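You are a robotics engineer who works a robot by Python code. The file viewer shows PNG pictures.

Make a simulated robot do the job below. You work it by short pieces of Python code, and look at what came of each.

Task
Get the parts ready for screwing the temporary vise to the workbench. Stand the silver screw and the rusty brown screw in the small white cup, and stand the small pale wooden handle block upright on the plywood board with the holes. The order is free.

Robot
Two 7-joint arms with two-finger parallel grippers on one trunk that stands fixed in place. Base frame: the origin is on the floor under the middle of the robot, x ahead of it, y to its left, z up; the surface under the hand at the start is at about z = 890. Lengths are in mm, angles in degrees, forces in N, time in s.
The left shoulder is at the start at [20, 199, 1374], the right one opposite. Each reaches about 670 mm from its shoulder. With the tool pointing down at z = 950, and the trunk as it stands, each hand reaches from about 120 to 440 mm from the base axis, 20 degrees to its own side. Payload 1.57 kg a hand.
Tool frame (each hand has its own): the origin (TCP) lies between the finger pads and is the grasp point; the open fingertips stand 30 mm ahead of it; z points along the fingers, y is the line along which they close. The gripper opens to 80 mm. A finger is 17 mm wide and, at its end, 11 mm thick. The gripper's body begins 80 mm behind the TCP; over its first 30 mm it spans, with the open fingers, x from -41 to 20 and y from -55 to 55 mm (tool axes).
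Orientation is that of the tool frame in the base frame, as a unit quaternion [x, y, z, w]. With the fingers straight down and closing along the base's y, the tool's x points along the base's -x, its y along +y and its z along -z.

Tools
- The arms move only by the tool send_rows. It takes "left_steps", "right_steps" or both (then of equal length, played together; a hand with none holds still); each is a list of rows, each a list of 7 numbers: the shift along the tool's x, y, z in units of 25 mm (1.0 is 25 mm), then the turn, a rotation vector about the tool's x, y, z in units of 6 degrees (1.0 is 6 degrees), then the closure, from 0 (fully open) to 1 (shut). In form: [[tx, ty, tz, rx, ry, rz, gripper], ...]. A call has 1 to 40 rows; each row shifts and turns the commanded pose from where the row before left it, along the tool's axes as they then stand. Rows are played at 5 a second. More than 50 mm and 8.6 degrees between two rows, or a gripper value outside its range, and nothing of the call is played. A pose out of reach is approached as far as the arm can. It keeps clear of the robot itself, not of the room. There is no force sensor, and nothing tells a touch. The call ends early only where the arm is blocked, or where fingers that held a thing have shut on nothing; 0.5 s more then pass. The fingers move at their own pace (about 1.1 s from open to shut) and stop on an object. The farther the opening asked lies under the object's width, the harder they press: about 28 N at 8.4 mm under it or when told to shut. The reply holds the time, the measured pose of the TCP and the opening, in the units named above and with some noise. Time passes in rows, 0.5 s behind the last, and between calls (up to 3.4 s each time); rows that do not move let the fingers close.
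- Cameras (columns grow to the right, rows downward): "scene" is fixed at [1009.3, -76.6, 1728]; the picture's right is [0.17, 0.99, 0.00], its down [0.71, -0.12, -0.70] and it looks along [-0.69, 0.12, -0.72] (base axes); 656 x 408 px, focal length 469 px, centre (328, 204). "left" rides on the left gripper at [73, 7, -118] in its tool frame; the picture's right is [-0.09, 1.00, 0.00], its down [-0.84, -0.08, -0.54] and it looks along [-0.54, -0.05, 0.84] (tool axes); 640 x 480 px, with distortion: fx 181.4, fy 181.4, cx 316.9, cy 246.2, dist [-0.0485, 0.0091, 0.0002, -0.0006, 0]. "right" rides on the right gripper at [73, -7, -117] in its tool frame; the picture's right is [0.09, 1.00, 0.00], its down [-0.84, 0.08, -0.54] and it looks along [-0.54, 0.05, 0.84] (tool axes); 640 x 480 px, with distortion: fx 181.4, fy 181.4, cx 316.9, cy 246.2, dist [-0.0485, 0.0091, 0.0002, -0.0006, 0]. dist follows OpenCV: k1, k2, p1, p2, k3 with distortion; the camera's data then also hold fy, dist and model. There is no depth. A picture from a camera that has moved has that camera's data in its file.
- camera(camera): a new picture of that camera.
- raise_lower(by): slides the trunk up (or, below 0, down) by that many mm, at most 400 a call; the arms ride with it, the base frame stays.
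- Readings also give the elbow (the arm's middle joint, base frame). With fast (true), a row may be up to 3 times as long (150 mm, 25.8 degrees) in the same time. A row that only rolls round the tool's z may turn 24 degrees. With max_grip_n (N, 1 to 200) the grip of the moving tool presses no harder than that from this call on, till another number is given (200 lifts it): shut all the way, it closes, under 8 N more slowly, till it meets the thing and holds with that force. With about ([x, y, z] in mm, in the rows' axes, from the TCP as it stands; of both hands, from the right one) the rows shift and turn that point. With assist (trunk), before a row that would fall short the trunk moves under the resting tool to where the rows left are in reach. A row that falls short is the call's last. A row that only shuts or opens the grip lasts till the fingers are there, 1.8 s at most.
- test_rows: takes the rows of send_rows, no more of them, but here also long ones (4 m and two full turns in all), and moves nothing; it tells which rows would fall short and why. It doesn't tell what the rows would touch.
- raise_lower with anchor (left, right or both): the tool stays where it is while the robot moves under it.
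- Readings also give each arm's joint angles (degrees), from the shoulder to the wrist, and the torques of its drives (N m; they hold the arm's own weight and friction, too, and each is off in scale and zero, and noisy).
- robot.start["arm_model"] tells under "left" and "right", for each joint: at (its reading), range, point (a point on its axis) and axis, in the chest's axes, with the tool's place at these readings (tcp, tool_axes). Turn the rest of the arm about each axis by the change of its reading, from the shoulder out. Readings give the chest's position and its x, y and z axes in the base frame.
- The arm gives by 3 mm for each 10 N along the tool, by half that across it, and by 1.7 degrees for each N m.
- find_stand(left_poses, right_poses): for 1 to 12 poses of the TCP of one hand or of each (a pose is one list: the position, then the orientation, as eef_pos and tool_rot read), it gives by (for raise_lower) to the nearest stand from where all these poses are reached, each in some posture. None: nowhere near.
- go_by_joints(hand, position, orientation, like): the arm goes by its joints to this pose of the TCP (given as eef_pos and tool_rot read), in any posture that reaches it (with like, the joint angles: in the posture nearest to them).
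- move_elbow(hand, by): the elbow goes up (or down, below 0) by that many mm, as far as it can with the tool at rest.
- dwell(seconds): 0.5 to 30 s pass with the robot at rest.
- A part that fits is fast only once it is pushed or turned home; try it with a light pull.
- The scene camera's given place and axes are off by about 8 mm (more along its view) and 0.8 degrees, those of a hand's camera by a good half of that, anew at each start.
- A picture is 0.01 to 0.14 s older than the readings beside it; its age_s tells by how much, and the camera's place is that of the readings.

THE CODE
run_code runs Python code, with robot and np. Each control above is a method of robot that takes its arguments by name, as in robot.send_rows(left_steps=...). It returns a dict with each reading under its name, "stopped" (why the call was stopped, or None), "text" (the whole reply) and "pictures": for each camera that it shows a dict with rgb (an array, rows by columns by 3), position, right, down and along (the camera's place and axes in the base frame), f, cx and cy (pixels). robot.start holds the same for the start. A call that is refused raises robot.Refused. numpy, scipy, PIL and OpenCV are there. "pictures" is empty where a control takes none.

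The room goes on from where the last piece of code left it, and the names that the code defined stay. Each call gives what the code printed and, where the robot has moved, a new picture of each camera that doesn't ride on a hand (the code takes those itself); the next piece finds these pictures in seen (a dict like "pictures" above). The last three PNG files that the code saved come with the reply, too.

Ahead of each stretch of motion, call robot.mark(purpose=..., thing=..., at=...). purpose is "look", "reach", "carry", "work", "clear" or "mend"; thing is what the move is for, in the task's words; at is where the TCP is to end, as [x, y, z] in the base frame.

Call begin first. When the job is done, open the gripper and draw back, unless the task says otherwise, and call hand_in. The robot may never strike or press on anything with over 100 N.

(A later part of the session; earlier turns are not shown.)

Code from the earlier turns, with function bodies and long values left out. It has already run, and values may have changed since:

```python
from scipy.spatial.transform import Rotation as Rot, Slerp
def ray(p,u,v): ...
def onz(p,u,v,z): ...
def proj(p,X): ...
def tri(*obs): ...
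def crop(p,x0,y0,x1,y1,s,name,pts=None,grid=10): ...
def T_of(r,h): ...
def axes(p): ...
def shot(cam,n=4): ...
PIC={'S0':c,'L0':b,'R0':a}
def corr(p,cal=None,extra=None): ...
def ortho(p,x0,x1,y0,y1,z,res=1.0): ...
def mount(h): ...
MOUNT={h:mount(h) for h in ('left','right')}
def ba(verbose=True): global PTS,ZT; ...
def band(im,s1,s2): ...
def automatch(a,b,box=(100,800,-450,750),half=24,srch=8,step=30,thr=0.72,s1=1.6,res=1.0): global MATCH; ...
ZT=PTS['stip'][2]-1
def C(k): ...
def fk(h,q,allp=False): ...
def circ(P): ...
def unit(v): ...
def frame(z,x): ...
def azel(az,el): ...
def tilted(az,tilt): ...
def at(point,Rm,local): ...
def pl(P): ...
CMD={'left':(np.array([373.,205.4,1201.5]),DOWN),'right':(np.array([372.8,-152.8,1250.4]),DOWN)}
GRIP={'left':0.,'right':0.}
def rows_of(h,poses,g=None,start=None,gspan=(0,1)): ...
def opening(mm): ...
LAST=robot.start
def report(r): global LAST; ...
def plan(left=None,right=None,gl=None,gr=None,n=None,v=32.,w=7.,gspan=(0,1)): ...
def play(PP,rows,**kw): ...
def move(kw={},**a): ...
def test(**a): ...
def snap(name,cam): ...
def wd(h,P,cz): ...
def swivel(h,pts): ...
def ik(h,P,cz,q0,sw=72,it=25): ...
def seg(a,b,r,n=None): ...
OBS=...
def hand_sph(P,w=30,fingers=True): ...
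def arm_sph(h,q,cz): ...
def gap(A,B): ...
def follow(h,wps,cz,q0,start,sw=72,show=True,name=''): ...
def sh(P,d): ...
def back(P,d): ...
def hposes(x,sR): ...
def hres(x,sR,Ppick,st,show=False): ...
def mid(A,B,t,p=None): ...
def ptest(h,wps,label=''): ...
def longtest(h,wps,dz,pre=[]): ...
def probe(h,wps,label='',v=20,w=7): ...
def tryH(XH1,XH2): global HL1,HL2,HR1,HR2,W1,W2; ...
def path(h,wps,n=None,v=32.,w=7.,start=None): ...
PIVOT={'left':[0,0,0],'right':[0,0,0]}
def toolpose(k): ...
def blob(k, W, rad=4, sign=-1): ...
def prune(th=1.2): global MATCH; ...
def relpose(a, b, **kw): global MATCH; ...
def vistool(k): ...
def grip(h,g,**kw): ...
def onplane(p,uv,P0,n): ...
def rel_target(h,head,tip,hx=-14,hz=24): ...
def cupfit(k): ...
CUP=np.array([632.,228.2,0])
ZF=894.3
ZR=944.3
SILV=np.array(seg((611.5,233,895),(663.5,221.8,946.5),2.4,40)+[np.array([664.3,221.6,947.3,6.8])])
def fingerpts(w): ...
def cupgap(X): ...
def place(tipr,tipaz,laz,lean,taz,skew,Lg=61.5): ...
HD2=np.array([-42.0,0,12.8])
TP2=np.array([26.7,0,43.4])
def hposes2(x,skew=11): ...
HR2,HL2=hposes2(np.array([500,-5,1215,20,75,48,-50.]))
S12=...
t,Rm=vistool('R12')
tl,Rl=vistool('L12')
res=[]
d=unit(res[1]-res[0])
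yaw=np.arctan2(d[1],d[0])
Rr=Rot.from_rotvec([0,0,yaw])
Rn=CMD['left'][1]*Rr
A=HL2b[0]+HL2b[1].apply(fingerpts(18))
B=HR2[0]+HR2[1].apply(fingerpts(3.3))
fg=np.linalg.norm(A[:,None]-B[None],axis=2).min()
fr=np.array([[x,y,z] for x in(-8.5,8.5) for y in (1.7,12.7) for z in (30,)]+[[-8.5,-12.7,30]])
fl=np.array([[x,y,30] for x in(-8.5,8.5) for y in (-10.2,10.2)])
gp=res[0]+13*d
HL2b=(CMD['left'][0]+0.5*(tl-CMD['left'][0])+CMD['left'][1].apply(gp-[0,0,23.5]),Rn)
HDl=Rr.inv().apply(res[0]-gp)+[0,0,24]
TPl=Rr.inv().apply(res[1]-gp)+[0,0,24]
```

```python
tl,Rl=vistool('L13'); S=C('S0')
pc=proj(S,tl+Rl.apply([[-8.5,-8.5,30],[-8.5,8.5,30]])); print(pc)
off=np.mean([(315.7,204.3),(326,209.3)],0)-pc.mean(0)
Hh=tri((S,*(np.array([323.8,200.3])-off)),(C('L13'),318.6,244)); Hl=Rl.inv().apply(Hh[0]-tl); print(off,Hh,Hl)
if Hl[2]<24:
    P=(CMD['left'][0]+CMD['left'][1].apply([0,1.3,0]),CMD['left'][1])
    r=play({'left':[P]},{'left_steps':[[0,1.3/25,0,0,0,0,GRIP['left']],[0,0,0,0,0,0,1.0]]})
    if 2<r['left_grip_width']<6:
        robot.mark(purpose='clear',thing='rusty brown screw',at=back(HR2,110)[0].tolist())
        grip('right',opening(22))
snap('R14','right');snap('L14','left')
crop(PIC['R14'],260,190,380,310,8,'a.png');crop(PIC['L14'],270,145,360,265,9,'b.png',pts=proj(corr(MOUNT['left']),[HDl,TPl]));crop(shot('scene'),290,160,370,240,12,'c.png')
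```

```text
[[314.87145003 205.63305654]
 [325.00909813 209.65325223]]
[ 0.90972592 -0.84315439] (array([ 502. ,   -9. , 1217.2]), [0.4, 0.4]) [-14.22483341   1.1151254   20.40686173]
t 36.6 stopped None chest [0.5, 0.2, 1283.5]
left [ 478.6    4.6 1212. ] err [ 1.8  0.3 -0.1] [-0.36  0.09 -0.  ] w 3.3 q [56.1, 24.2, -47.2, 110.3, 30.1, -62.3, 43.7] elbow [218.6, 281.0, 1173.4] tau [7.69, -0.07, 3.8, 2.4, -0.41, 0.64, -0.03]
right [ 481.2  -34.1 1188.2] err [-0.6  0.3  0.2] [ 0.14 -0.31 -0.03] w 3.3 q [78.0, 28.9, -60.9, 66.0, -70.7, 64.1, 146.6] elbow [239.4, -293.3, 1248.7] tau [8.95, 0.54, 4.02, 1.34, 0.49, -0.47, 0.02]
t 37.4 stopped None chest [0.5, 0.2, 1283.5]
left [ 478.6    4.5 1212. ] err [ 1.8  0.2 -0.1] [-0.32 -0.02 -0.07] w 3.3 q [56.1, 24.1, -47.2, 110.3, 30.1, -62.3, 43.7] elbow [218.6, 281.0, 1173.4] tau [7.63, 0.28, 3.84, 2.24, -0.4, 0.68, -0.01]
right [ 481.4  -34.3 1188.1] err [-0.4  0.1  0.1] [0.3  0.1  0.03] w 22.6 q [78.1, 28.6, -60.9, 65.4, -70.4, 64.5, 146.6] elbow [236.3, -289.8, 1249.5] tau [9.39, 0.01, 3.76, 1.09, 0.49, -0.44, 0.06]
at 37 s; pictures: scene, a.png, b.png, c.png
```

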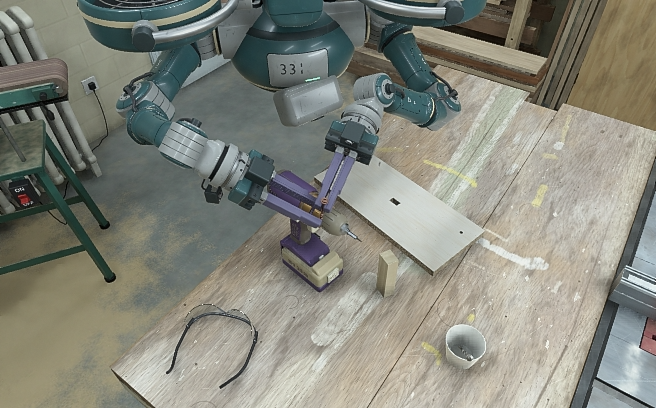

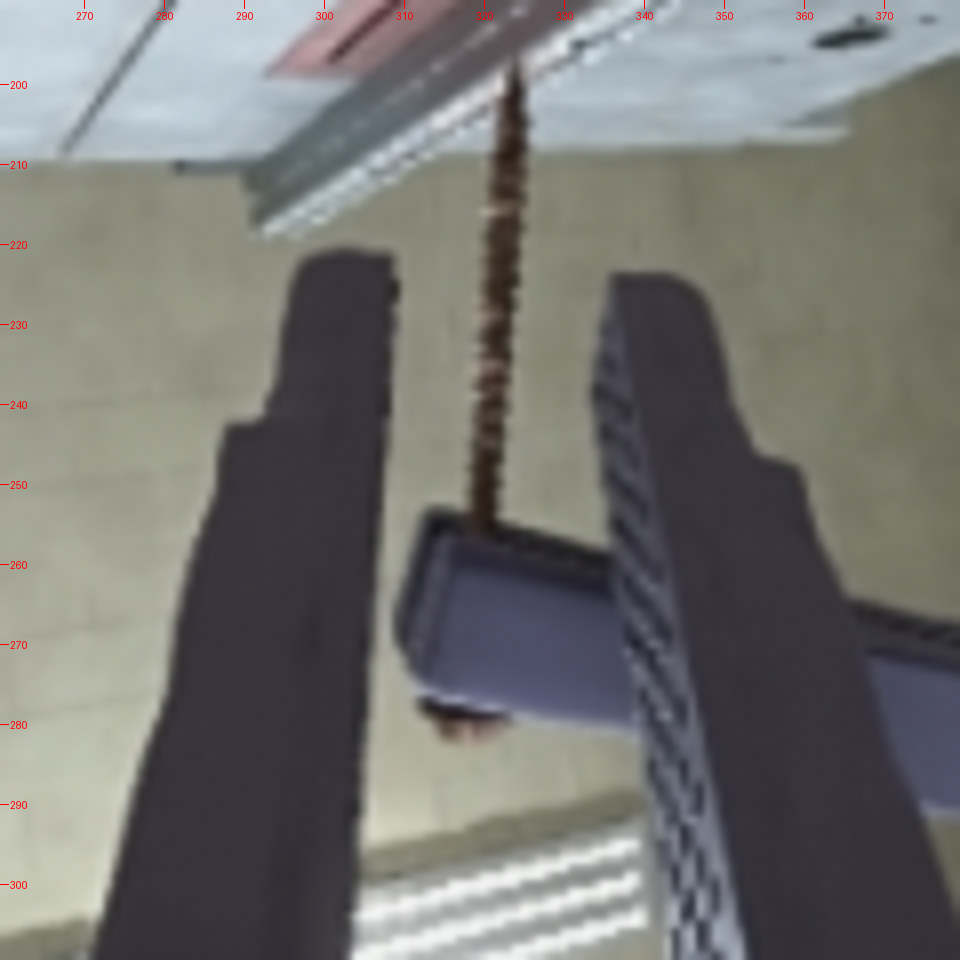

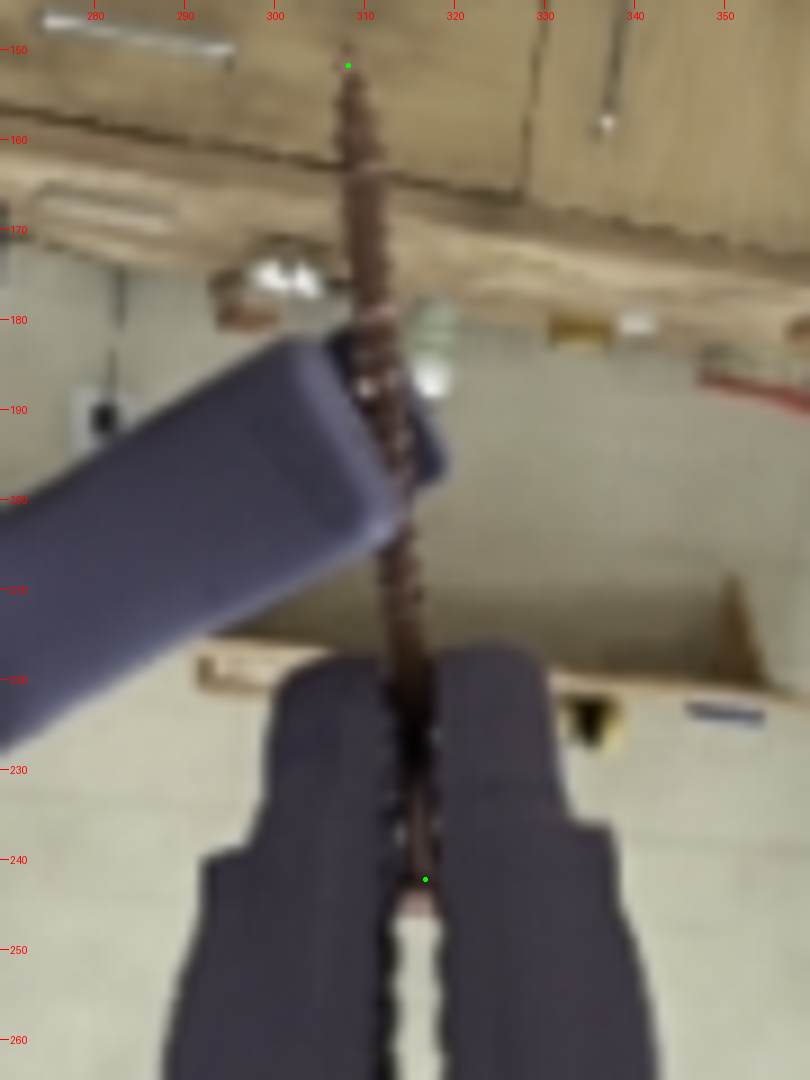

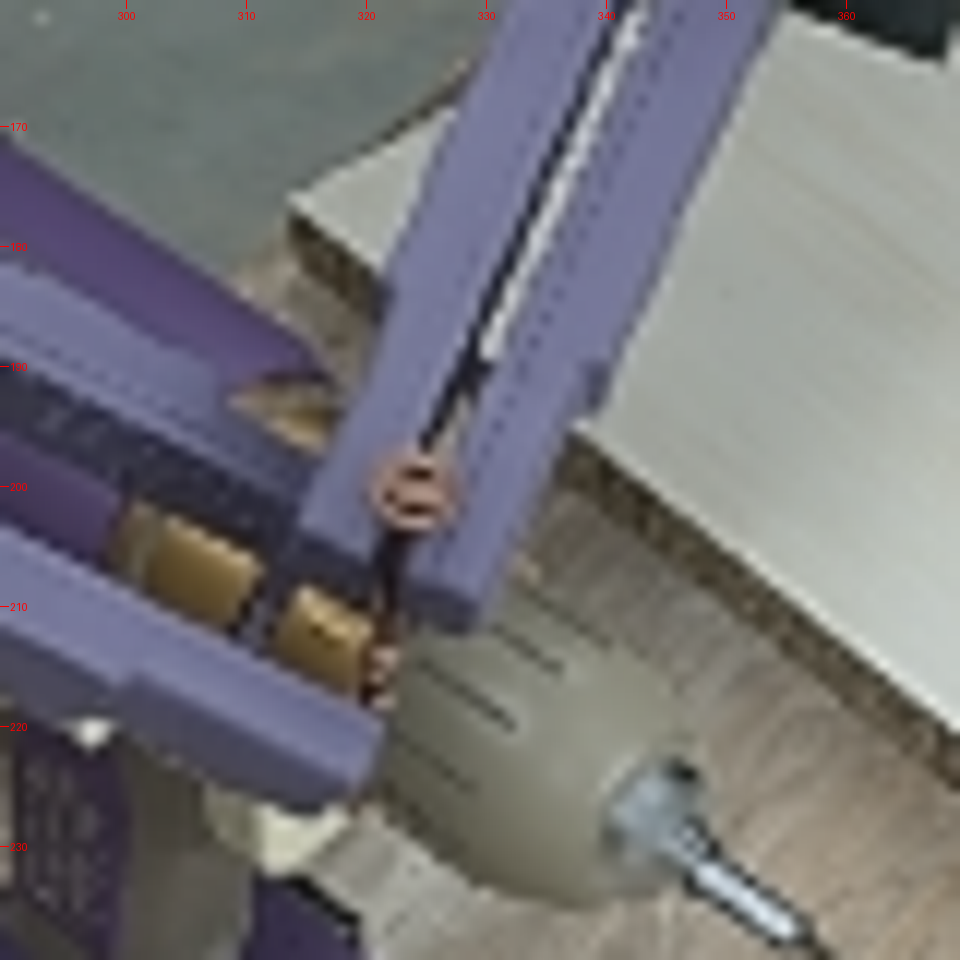

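```python
TIP2=np.array([62.2,0,35.8]); HD2l=np.array([-12.5,0,21.2]); sk=np.degrees(np.arctan2(14.6,74.7))
def place2(tipr,tipaz,laz,lean,taz):
    P,_=place(tipr,tipaz,laz,lean,taz,sk); tip=CUP+[0,0,ZF+1.2]+tipr*azel(tipaz,0); P=at(tip,P[1],TIP2)
    X=P[0]+P[1].apply(fingerpts(13)); sc=np.array(seg(tip,P[0]+P[1].apply(HD2l),2.3,40))
    print('cup',cupgap(X).round(1),'silver',round(gap(np.c_[X,np.zeros(len(X))],SILV),1),'screws',round(gap(sc,SILV),1),'wd',wd('left',P,1193),'block',round(gap(hand_sph(P),OBS['block'])))
    return P
PC2=place2(18,213,46,26,0)
PIVOT['right']=[0,0,0]
AC=sh(PC2,[0,0,155]); wl=[sh(CMD['left'],[14,24,0]),mid(CMD['left'],AC,0.6,[565,150,1180]),AC]; wr=[back(HR2,25),sh(HR2,[-30,-130,20])]
follow('left',wl,1283,LAST['left_joint angles'],CMD['left'],sw=55); follow('right',wr,1283,LAST['right_joint angles'],CMD['right'],sw=62)
print('park gap',gap(hand_sph(sh(wr[-1],[0,0,-90]),80),OBS['drill']),'screw-drill',min(gap(np.array(seg(p[0]+p[1].apply(TIP2),p[0]+p[1].apply(HD2l),3)),OBS['drill']) for p in path('left',wl)))
longtest('left',wl+[sh(PC2,[0,0,90])],0)
r=test(left=wl,right=wr)
if 'every row' in r['text']:
    robot.mark(purpose='carry',thing='rusty brown screw',at=PC2[0].tolist())
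    r=move(left=wl,right=wr,n=13,gr=0.0,gspan=(0.35,1))
```

```text
cup 5.9 silver 13.6 screws 2.4 wd 434.4 block 45
 12 end [ 63.  29. -48.  62.  30. -46.  48.] j5-7 min [ 30. -59.  43.] max [ 36. -46.  48.] step 7.0 {'drill': 76, 'block': 117} e 0.0
 7 end [ 75.  47. -52.  69. -63.  79. 138.] j5-7 min [-72.  67. 138.] max [-63.  79. 148.] step 4.0 {'drill': 76, 'block': 214} e 0.2
park gap 72.07879227075999 screw-drill 52.222039210887445
left 0 every row is in reach
12 rows: every row is in reach
t 40.5 stopped None chest [-0.6, -0.1, 1285.2]
left [ 617.9  239.3 1118.5] err [ 1.9  0.9 -0.9] [0.03 0.13 0.34] w 3.3 q [59.9, 25.6, -40.1, 61.2, 26.9, -47.8, 42.9] elbow [221.5, 285.6, 1190.1] tau [9.93, 0.66, 2.53, 3.46, -0.34, 0.57, 0.05]
right [ 451.2 -164.7 1207.2] err [-0.6 -0.3 -0.8] [ 0.22  0.02 -0.31] w 79.9 q [76.1, 48.3, -54.4, 69.3, -60.9, 77.4, 137.2] elbow [191.2, -363.7, 1255.5] tau [8.3, 0.78, 3.6, 0.82, 0.53, -0.34, 0.01]
at 40 s; pictures: scene
```

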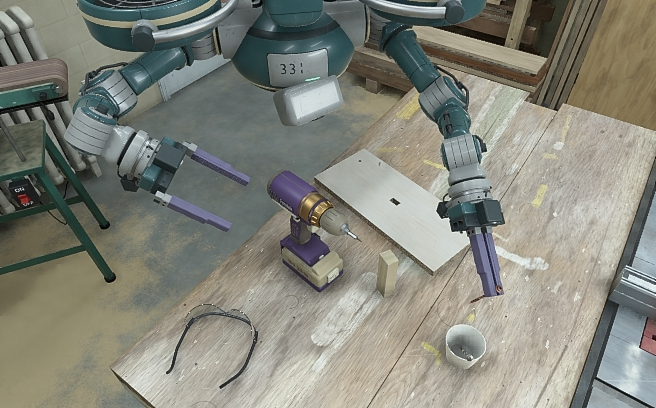

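```python
r=robot.raise_lower(by=-90)
for h in CMD: CMD[h]=sh(CMD[h],[0,0,-90])
report(r)
for k in ('R11','L11','R12','L12','R13','L13','R14','L14'): OLD[k]=PIC.pop(k)
snap('L15','left');S15=shot('scene')
rim=np.array([CUP+[0,0,ZR]+35.1*azel(a,0) for a in range(0,360,20)])
crop(PIC['L15'],220,50,390,230,6,'a.png',pts=proj(C('L15'),rim))
tl,Rl=vistool('L15'); print(tl-CMD['left'][0],tl+Rl.apply(TIP2)-CUP)
crop(S15,430,290,510,380,11,'b.png',pts=proj(C('S0'),tl+Rl.apply([TIP2,HD2l])))
```

```text
t 42.1 stopped None chest [0.4, 0.1, 1194.6]
left [ 617.8  239.2 1028.2] err [ 1.8  0.8 -1.2] [0.09 0.12 0.25] w 3.3 q [60.6, 26.4, -42.1, 61.3, 27.7, -47.4, 44.2] elbow [221.6, 290.2, 1102.0] tau [9.56, 0.67, 2.62, 2.72, -0.31, 0.75, 0.05]
right [ 451.7 -162.7 1118.8] err [-0.1  1.7  0.8] [ 0.22  0.02 -0.31] w 79.9 q [75.1, 47.8, -52.3, 69.5, -62.2, 78.2, 137.8] elbow [192.3, -363.6, 1163.7] tau [7.41, 1.84, 3.71, 1.21, 0.6, -0.45, -0.04]
[ 1.57664587 -0.3635853   0.01160672] [-13.65589203 -10.23257744 960.52888674]
at 42 s; pictures: scene, a.png, b.png
```

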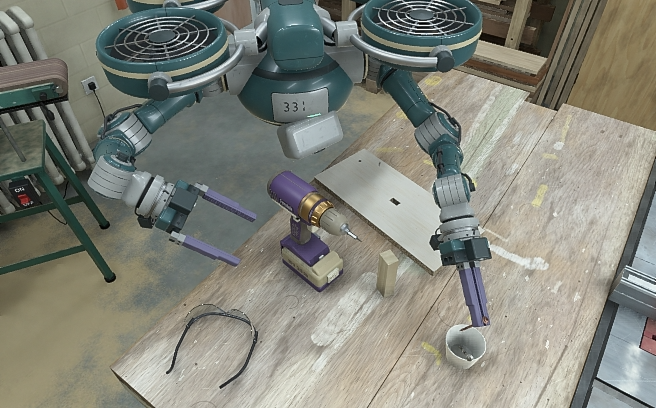

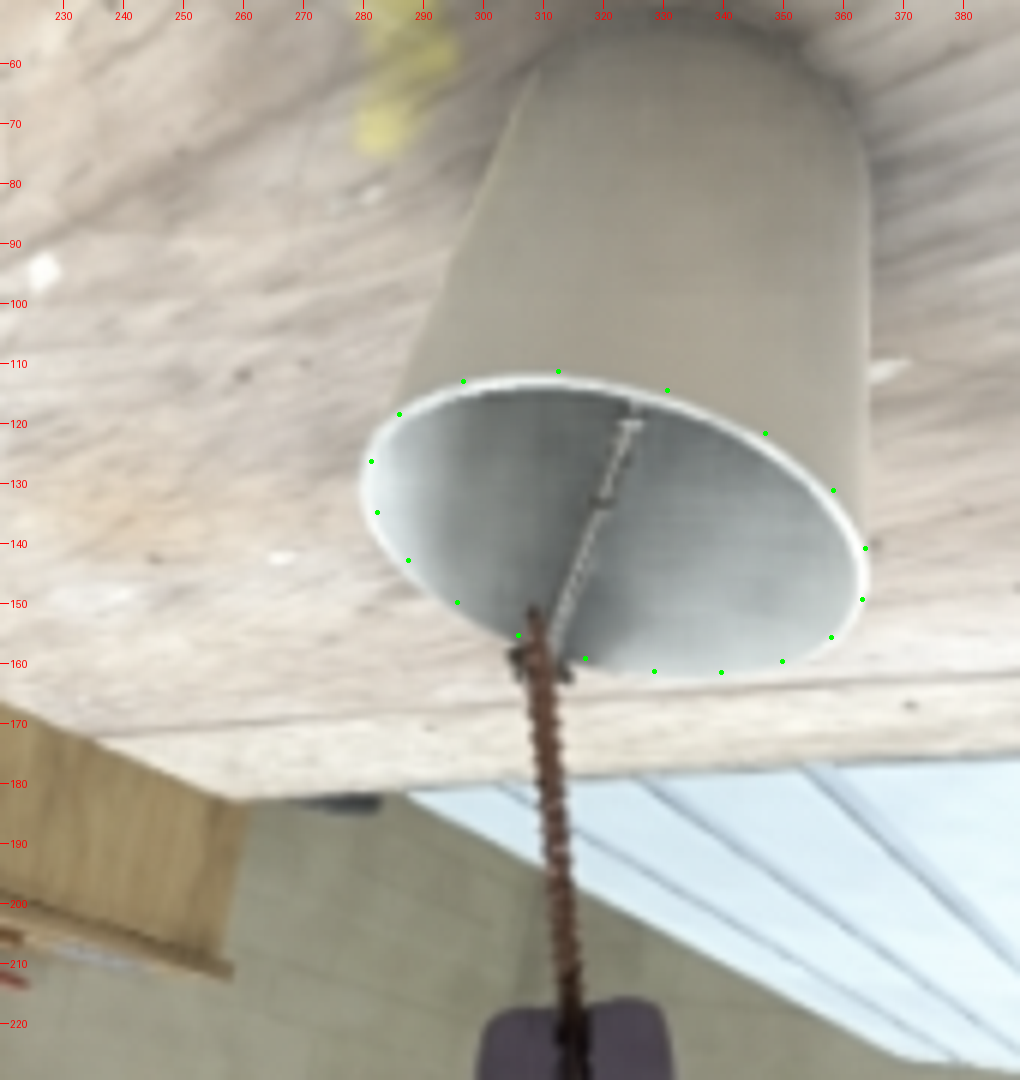

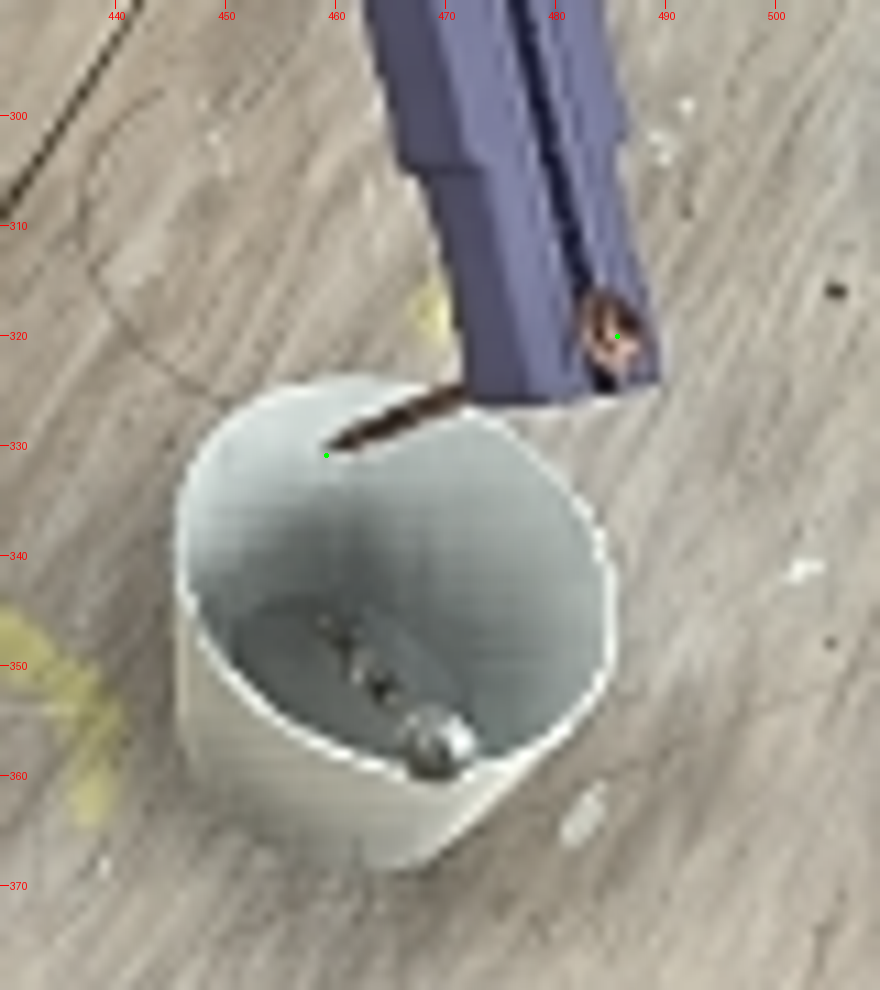

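```python
PC2b=sh(PC2,[-1.7,0,0.4])
r=move(left=[PC2b],n=8)
S16=shot('scene'); crop(S16,430,300,510,380,11,'a.png')
d0=np.abs(S16['rgb'][355:372,444:456].astype(float)-S15['rgb'][355:372,444:456]).mean(); print('cup edge change',d0)
if not r['stopped'] and np.linalg.norm(np.array(r['left_eef_pos'])-PC2[0])<4:
    robot.mark(purpose='clear',thing='rusty brown screw',at=sh(PC2,[-30,0,70])[0].tolist())
    grip('left',opening(13))
S17=shot('scene'); crop(S17,430,300,510,380,11,'b.png'); L17=shot('left'); crop(L17,240,120,400,280,6,'c.png')
```

```text
t 44.1 stopped None chest [0.4, 0.1, 1194.6]
left [614.8 239.6 962.8] err [ 0.5  1.2 -2. ] [0.09 0.12 0.25] w 3.3 q [54.6, 23.4, -42.3, 53.7, 23.4, -36.4, 45.2] elbow [215.6, 276.1, 1080.7] tau [9.28, 0.77, 2.81, 3.15, -0.29, 0.66, 0.02]
right [ 451.7 -162.8 1118.4] err [-0.1  1.6  0.4] [ 0.22  0.02 -0.31] w 79.9 q [75.0, 47.8, -52.3, 69.5, -62.2, 78.2, 137.8] elbow [192.3, -363.6, 1163.7] tau [7.84, 1.31, 3.8, 1.11, 0.61, -0.37, 0.0]
cup edge change 1.522875816993464
t 44.9 stopped None chest [0.4, 0.1, 1194.6]
left [614.8 239.5 962.8] err [ 0.5  1.1 -2. ] [0.09 0.12 0.25] w 13.5 q [54.6, 23.4, -42.3, 53.7, 23.4, -36.4, 45.2] elbow [215.6, 276.1, 1080.7] tau [9.89, 1.33, 2.97, 3.37, -0.2, 0.59, -0.03]
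right [ 451.7 -162.8 1118.4] err [-0.1  1.6  0.4] [ 0.22  0.02 -0.31] w 79.9 q [75.0, 47.8, -52.3, 69.5, -62.2, 78.2, 137.8] elbow [192.3, -363.6, 1163.7] tau [7.87, 1.23, 3.84, 0.87, 0.6, -0.37, 0.0]
at 45 s; pictures: scene, a.png, b.png, c.png
```

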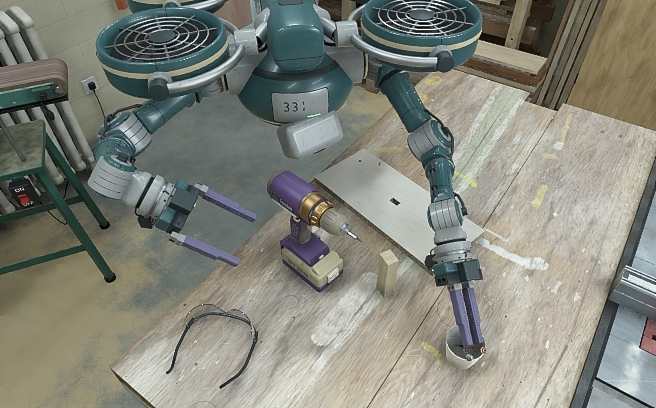

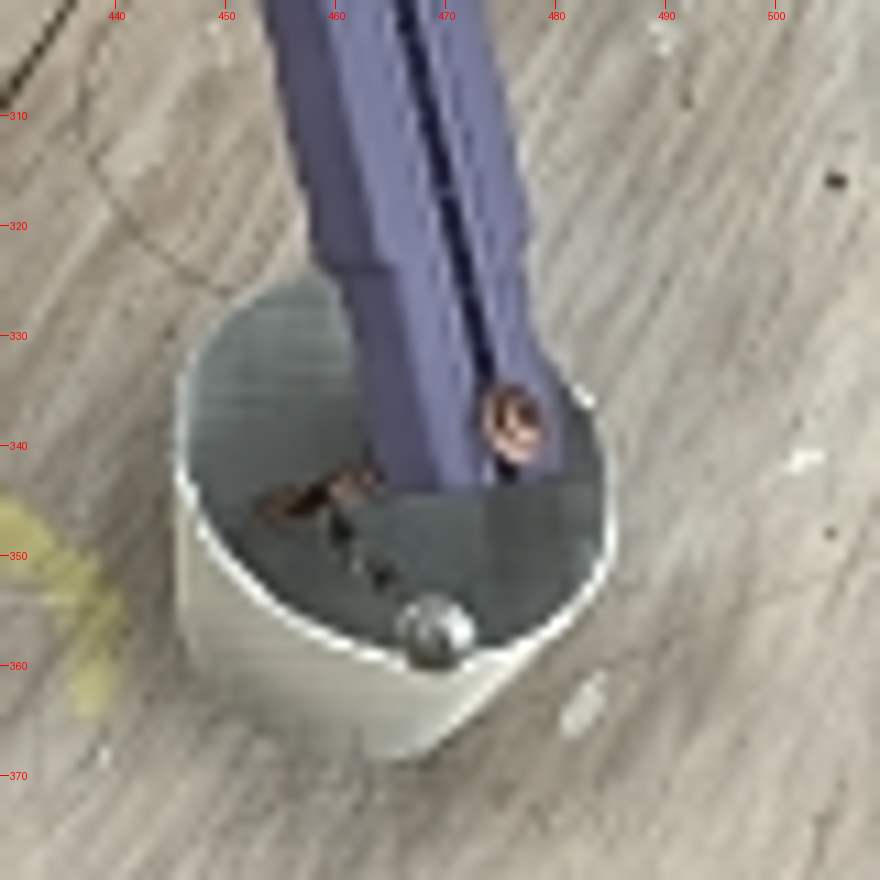

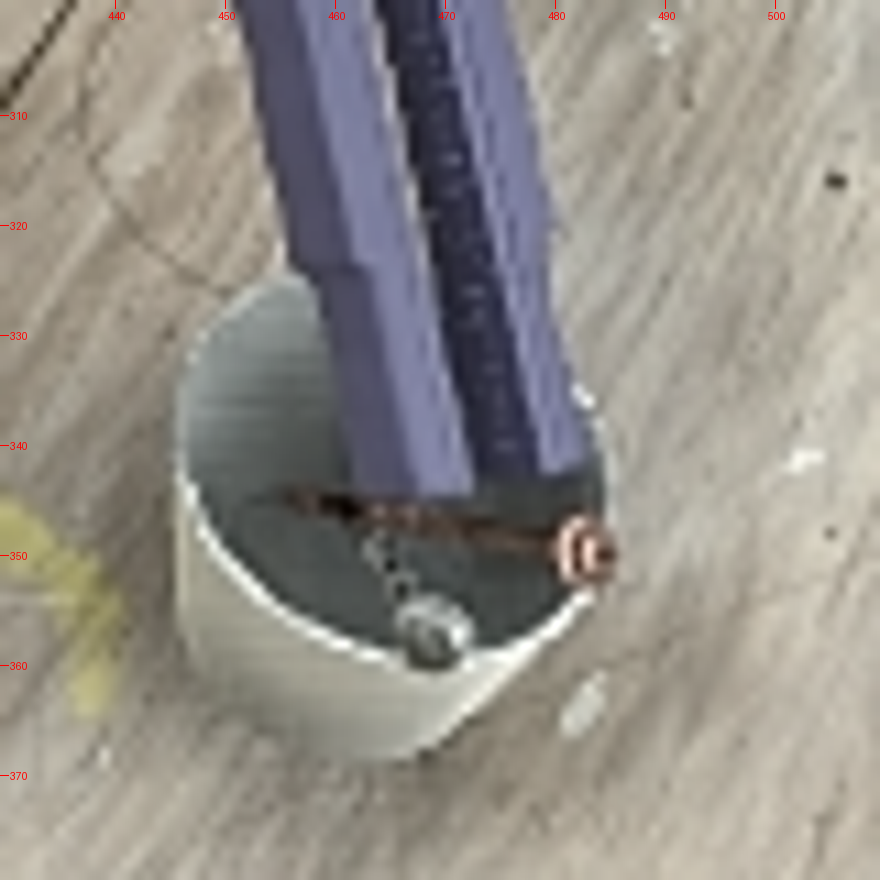

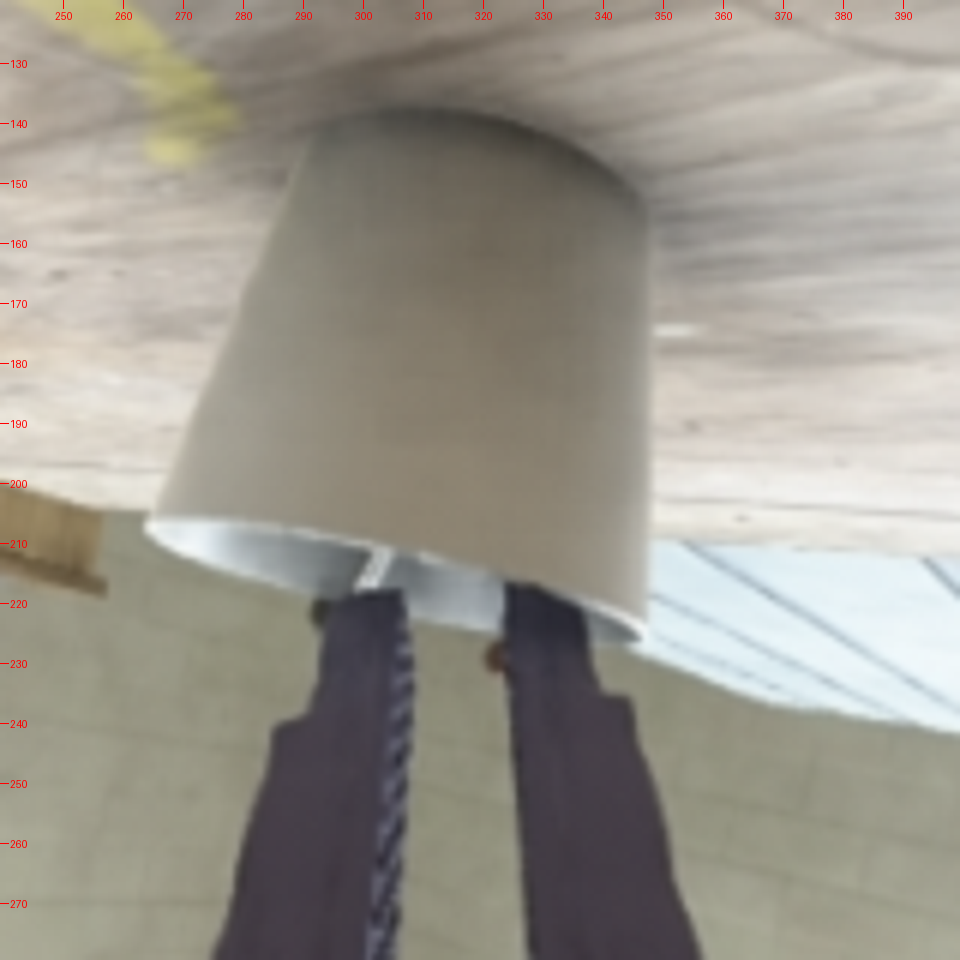

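```python
BC=np.array([461.1,125,0]); AZB=-73
PB=at(BC+[0,0,979],tilted(AZB,45),[0,0,19]); APB=back(PB,65)
U=sh(back(CMD['left'],20),[0,0,40])
wl=[U,mid(U,APB,0.55,[515,225,1045]),APB]
follow('left',wl,1194,LAST['left_joint angles'],CMD['left'],sw=55)
print([round(gap(hand_sph(p,56),OBS['block'])) for p in path('left',wl)],gap(hand_sph(PB,56),OBS['drill']))
PL=at([335,250,979+17.5],tilted(AZB+14,45),[0,0,19])
longtest('left',wl+[PB,sh(PB,[0,0,50]),sh(PL,[0,0,30]),PL,sh(back(PL,70),[0,0,20])],0)
r=test(left=wl)
if 'every row' in r['text']:
    robot.mark(purpose='reach',thing='small pale wooden handle block',at=PB[0].tolist())
    move(left=wl,gl=opening(56),gspan=(0.25,1))
    snap('L18','left');S18=shot('scene')
    ex=azel(17,0);ey=azel(107,0)
    BK=np.array([BC+a*16*ex+b*12*ey+[0,0,z] for a in(-1,1) for b in(-1,1) for z in (ZT,1001)])
    crop(PIC['L18'],240,70,400,270,5,'a.png',pts=proj(C('L18'),BK)); crop(S18,430,305,510,380,12,'b.png')
```

```text
17 end [ 61.  45. -40.  73.  98. -84. -54.] j5-7 min [ 25. -84. -54.] max [ 98. -39.  51.] step 11.0 {'drill': 116, 'block': 30} e 0.4
[45, 45, 54, 72, 90, 99, 92, 83, 71, 61, 51, 43, 36, 33, 33, 35, 36] 63.16747151855259
left 0 every row is in reach
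17 rows: every row is in reach
t 48.7 stopped None chest [0.1, -0.1, 1195.0]
left [ 444.1  182.7 1037.9] err [ 0.4  0.9 -0.5] [ 0.1  -0.05  0.28] w 56.5 q [62.5, 45.6, -42.9, 73.2, 99.9, -82.0, -53.9] elbow [186.7, 355.5, 1127.7] tau [8.13, 2.4, 4.06, 1.84, 0.4, 0.31, 0.04]
right [ 451.7 -162.9 1118.4] err [-0.1  1.5  0.4] [ 0.22  0.02 -0.31] w 79.9 q [74.9, 47.8, -52.3, 69.6, -62.2, 78.1, 137.7] elbow [195.4, -360.6, 1163.5] tau [7.94, 1.26, 3.89, 1.09, 0.62, -0.39, 0.0]
at 49 s; pictures: scene, a.png, b.png
```

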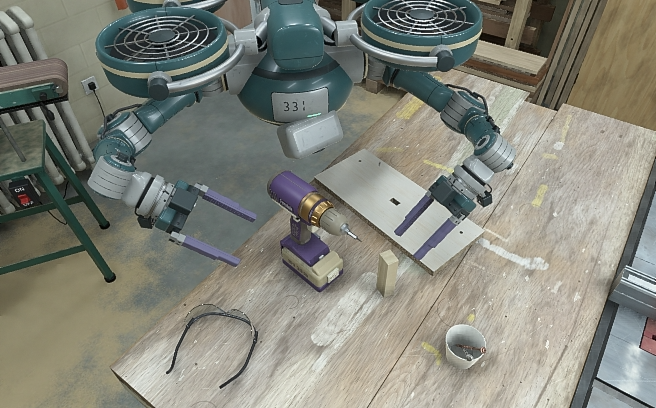

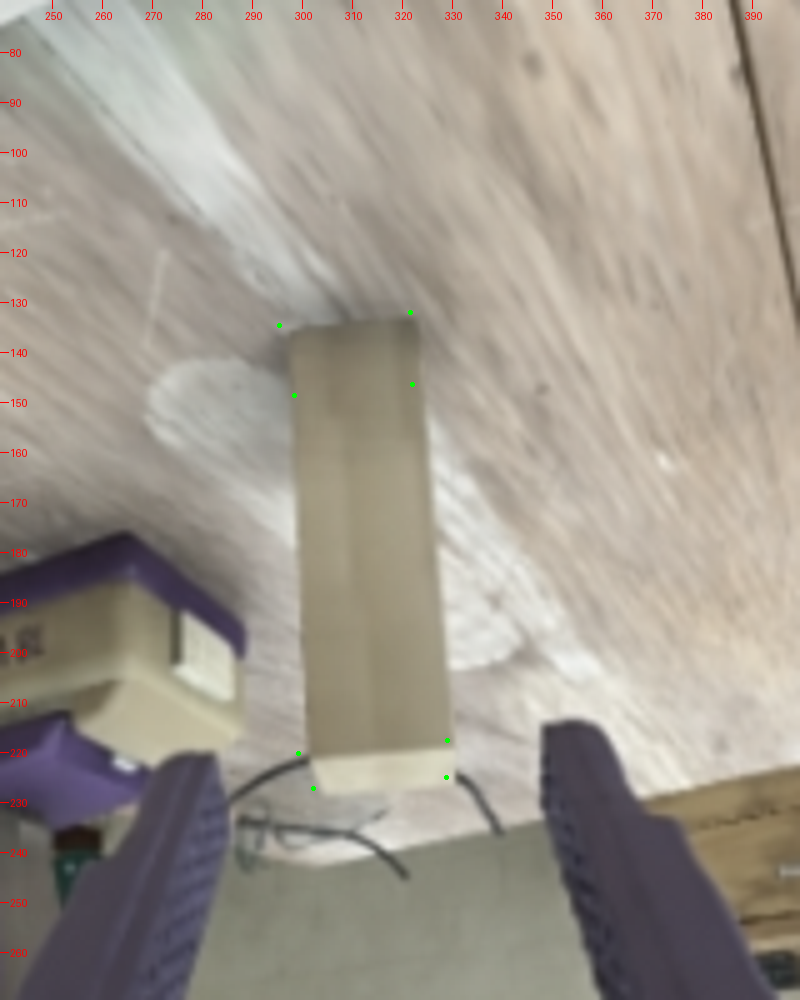

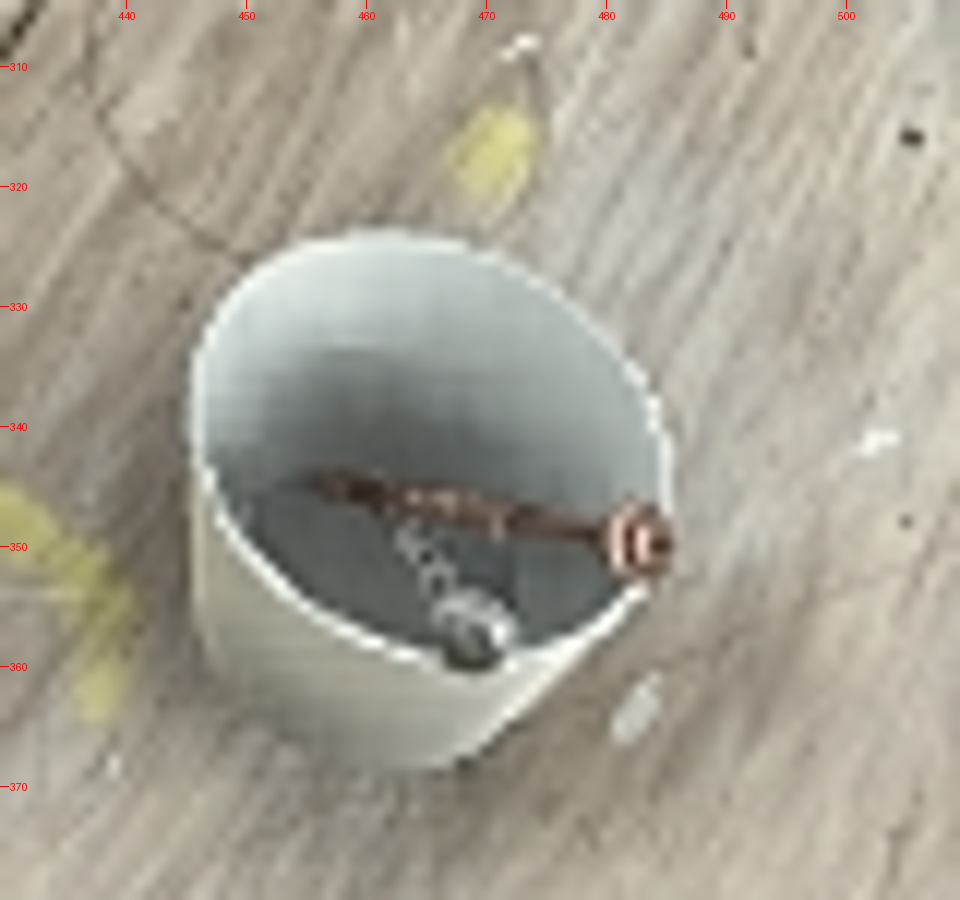

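```python
tl,Rl=vistool('L18'); print(tl-CMD['left'][0])
cs=np.array([onplane(C('L18'),u,BC+12*ey,ey) for u in ((301.2,221.3),(330.3,218.8),(297.5,135.5),(322.8,133))]); loc=Rl.inv().apply(cs-tl); print(cs.round(1),loc.round(1))
dy=loc[:2,1].mean()
PB=(PB[0]+PB[1].apply([0,dy,0]),PB[1])
r=move(left=[PB],n=6,gl=opening(50))
L19=shot('left'); crop(L19,240,100,400,290,5,'a.png')
r=grip('left',1.0)
snap('L20','left'); crop(PIC['L20'],240,100,400,290,5,'b.png'); S20=shot('scene'); crop(S20,350,200,470,310,8,'c.png')
```

```text
[ 2.30325013 -0.52030784  0.03289217]
[[ 444.3  132.4 1002.5]
 [ 474.1  141.5 1002.4]
 [ 444.6  132.5  890.9]
 [ 474.3  141.6  890.9]] [[ -7.3 -16.1  58. ]
 [ -7.3  15.1  58.2]
 [ 71.6 -15.6 137. ]
 [ 71.5  15.4 137.1]]
t 50.4 stopped None chest [0.1, -0.1, 1195.0]
left [457.6 137.4 991.4] err [ 0.9 -0.3 -1. ] [0.01 0.02 0.25] w 50.7 q [58.8, 38.0, -45.8, 70.5, 94.7, -74.6, -54.2] elbow [202.3, 329.6, 1106.7] tau [8.07, 1.07, 3.58, 2.11, 0.35, 0.41, -0.01]
right [ 451.7 -162.8 1118.4] err [-0.1  1.6  0.4] [ 0.22  0.02 -0.31] w 79.9 q [74.9, 47.8, -52.3, 69.6, -62.2, 78.1, 137.7] elbow [195.4, -360.6, 1163.5] tau [7.9, 1.23, 3.88, 1.11, 0.62, -0.38, 0.01]
t 51.4 stopped None chest [0.1, -0.1, 1195.0]
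left [457.4 137.5 991.9] err [ 0.7 -0.2 -0.5] [0.01 0.02 0.25] w 31.3 q [58.8, 38.1, -45.8, 70.6, 94.7, -74.7, -54.1] elbow [198.5, 331.8, 1109.1] tau [8.61, 1.69, 3.47, 2.23, 0.43, 0.33, 0.02]
right [ 451.7 -162.8 1118.4] err [-0.1  1.6  0.4] [ 0.22  0.02 -0.31] w 79.9 q [74.9, 47.8, -52.3, 69.5, -62.2, 78.1, 137.7] elbow [195.4, -360.6, 1163.5] tau [7.85, 1.13, 3.86, 1.0, 0.59, -0.4, 0.01]
at 51 s; pictures: scene, a.png, b.png, c.png
```

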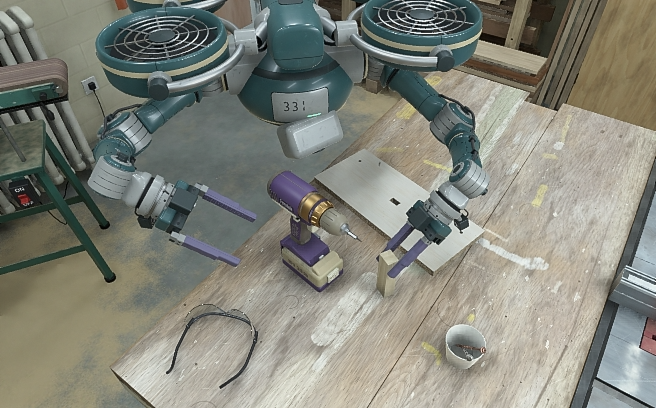

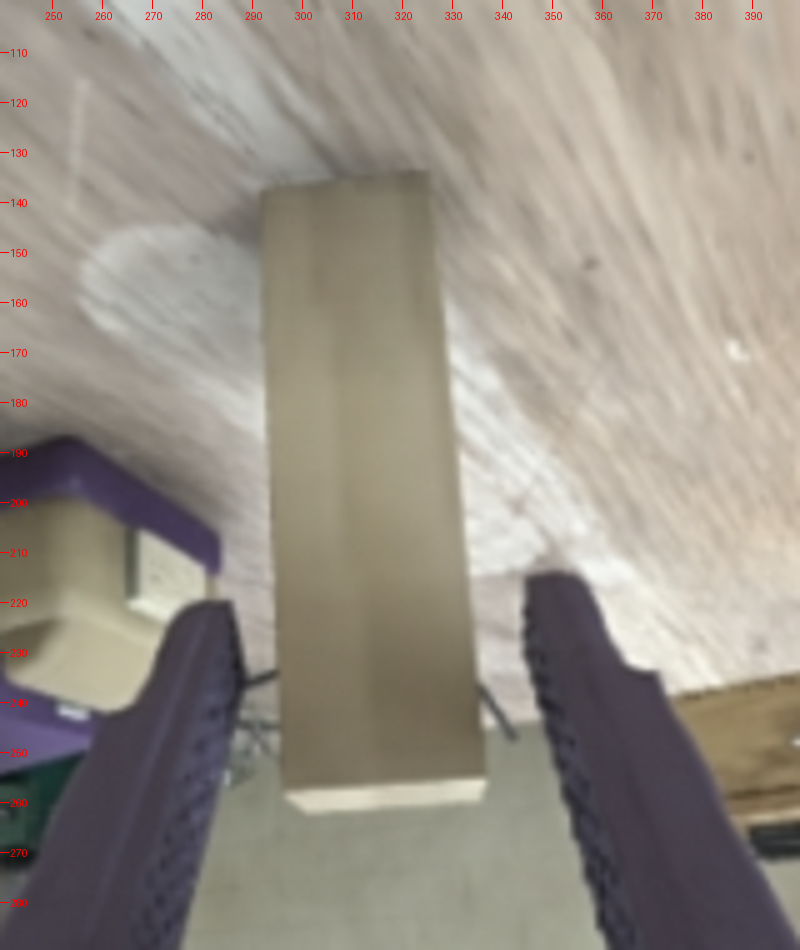

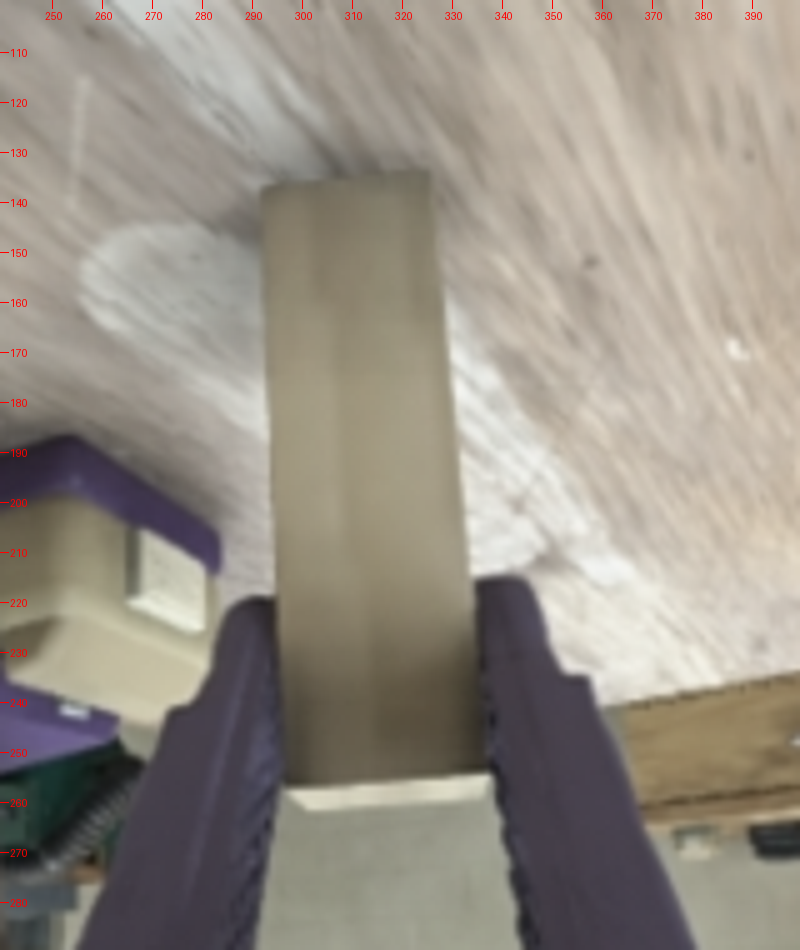

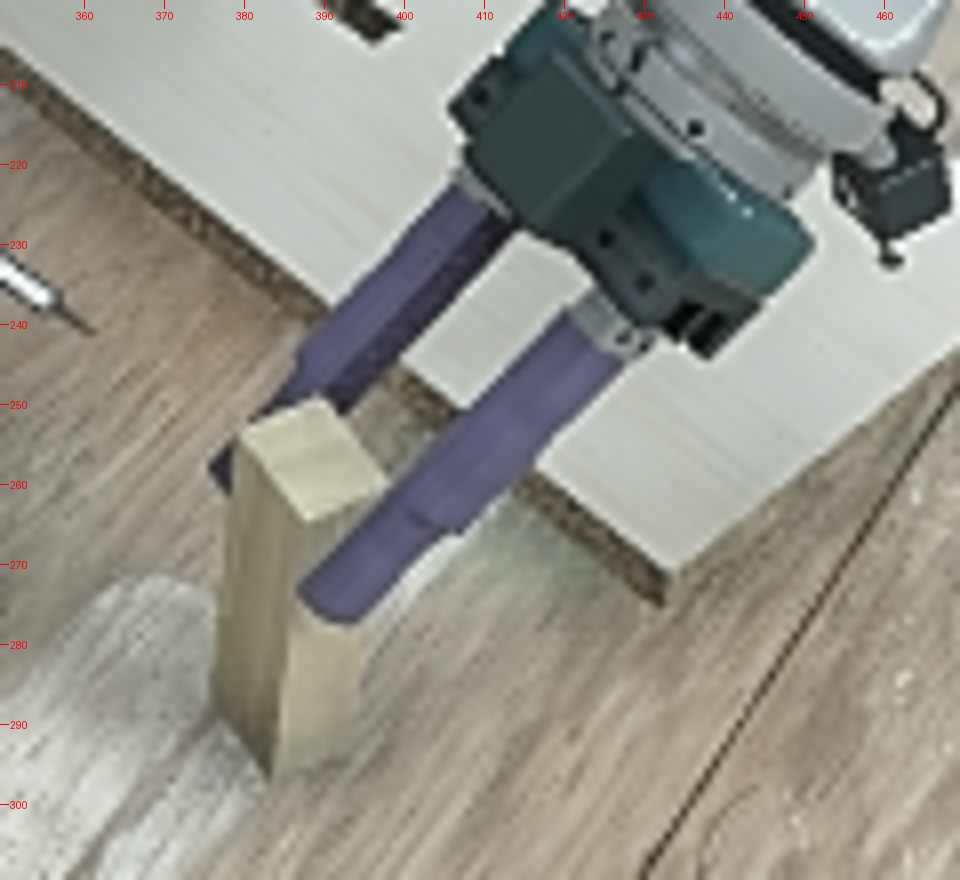

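```python
PL=at([335,250,979+17.4],tilted(AZB+14,45),[0,0,19])
wl=[sh(PB,[-2,2,32]),sh(mid(PB,PL,0.45),[0,0,48]),sh(PL,[0,0,18]),sh(PL,[0,0,9])]
PP={'left':path('left',wl,v=24)+[sh(PL,[0,0,4]),sh(PL,[0,0,1.5]),PL]}; rows={'left_steps':rows_of('left',PP['left'])}
print(min(gap(hand_sph(p,32),OBS['drill']) for p in PP['left']))
r=robot.test_rows(**rows); print(r['text'])
if 'every row' in r['text']:
    robot.mark(purpose='carry',thing='small pale wooden handle block',at=PL[0].tolist())
    play(PP,rows)
    snap('L21','left'); crop(PIC['L21'],240,100,400,290,5,'a.png'); S21=shot('scene')
    ex=azel(31,0);ey=azel(121,0)
    BK=np.array([np.array([335,250,z])+a*15.7*ex+b*12*ey for a in(-1,1) for b in(-1,1) for z in (906.8,1018.5)])
    crop(S21,385,175,465,255,12,'b.png',pts=proj(C('S0'),BK))
```

```text
73.28584385939226
every row is in reach
t 54.7 stopped None chest [0.8, -0.3, 1194.2]
left [ 329.7  262.1 1009.6] err [ 1.6  0.6 -0.2] [0.21 0.06 0.07] w 31.3 q [27.7, 93.0, -38.3, 111.8, 125.2, -47.7, -56.2] elbow [41.5, 443.5, 1203.8] tau [2.82, 6.52, 3.64, 0.16, 0.3, 0.3, -0.1]
right [ 451.7 -162.8 1118.4] err [-0.1  1.6  0.4] [ 0.22  0.02 -0.31] w 79.9 q [75.0, 47.8, -52.3, 69.5, -62.2, 78.2, 137.8] elbow [195.2, -364.0, 1167.4] tau [7.79, 1.23, 3.81, 1.13, 0.6, -0.41, 0.02]
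at 55 s; pictures: scene, a.png, b.png
```

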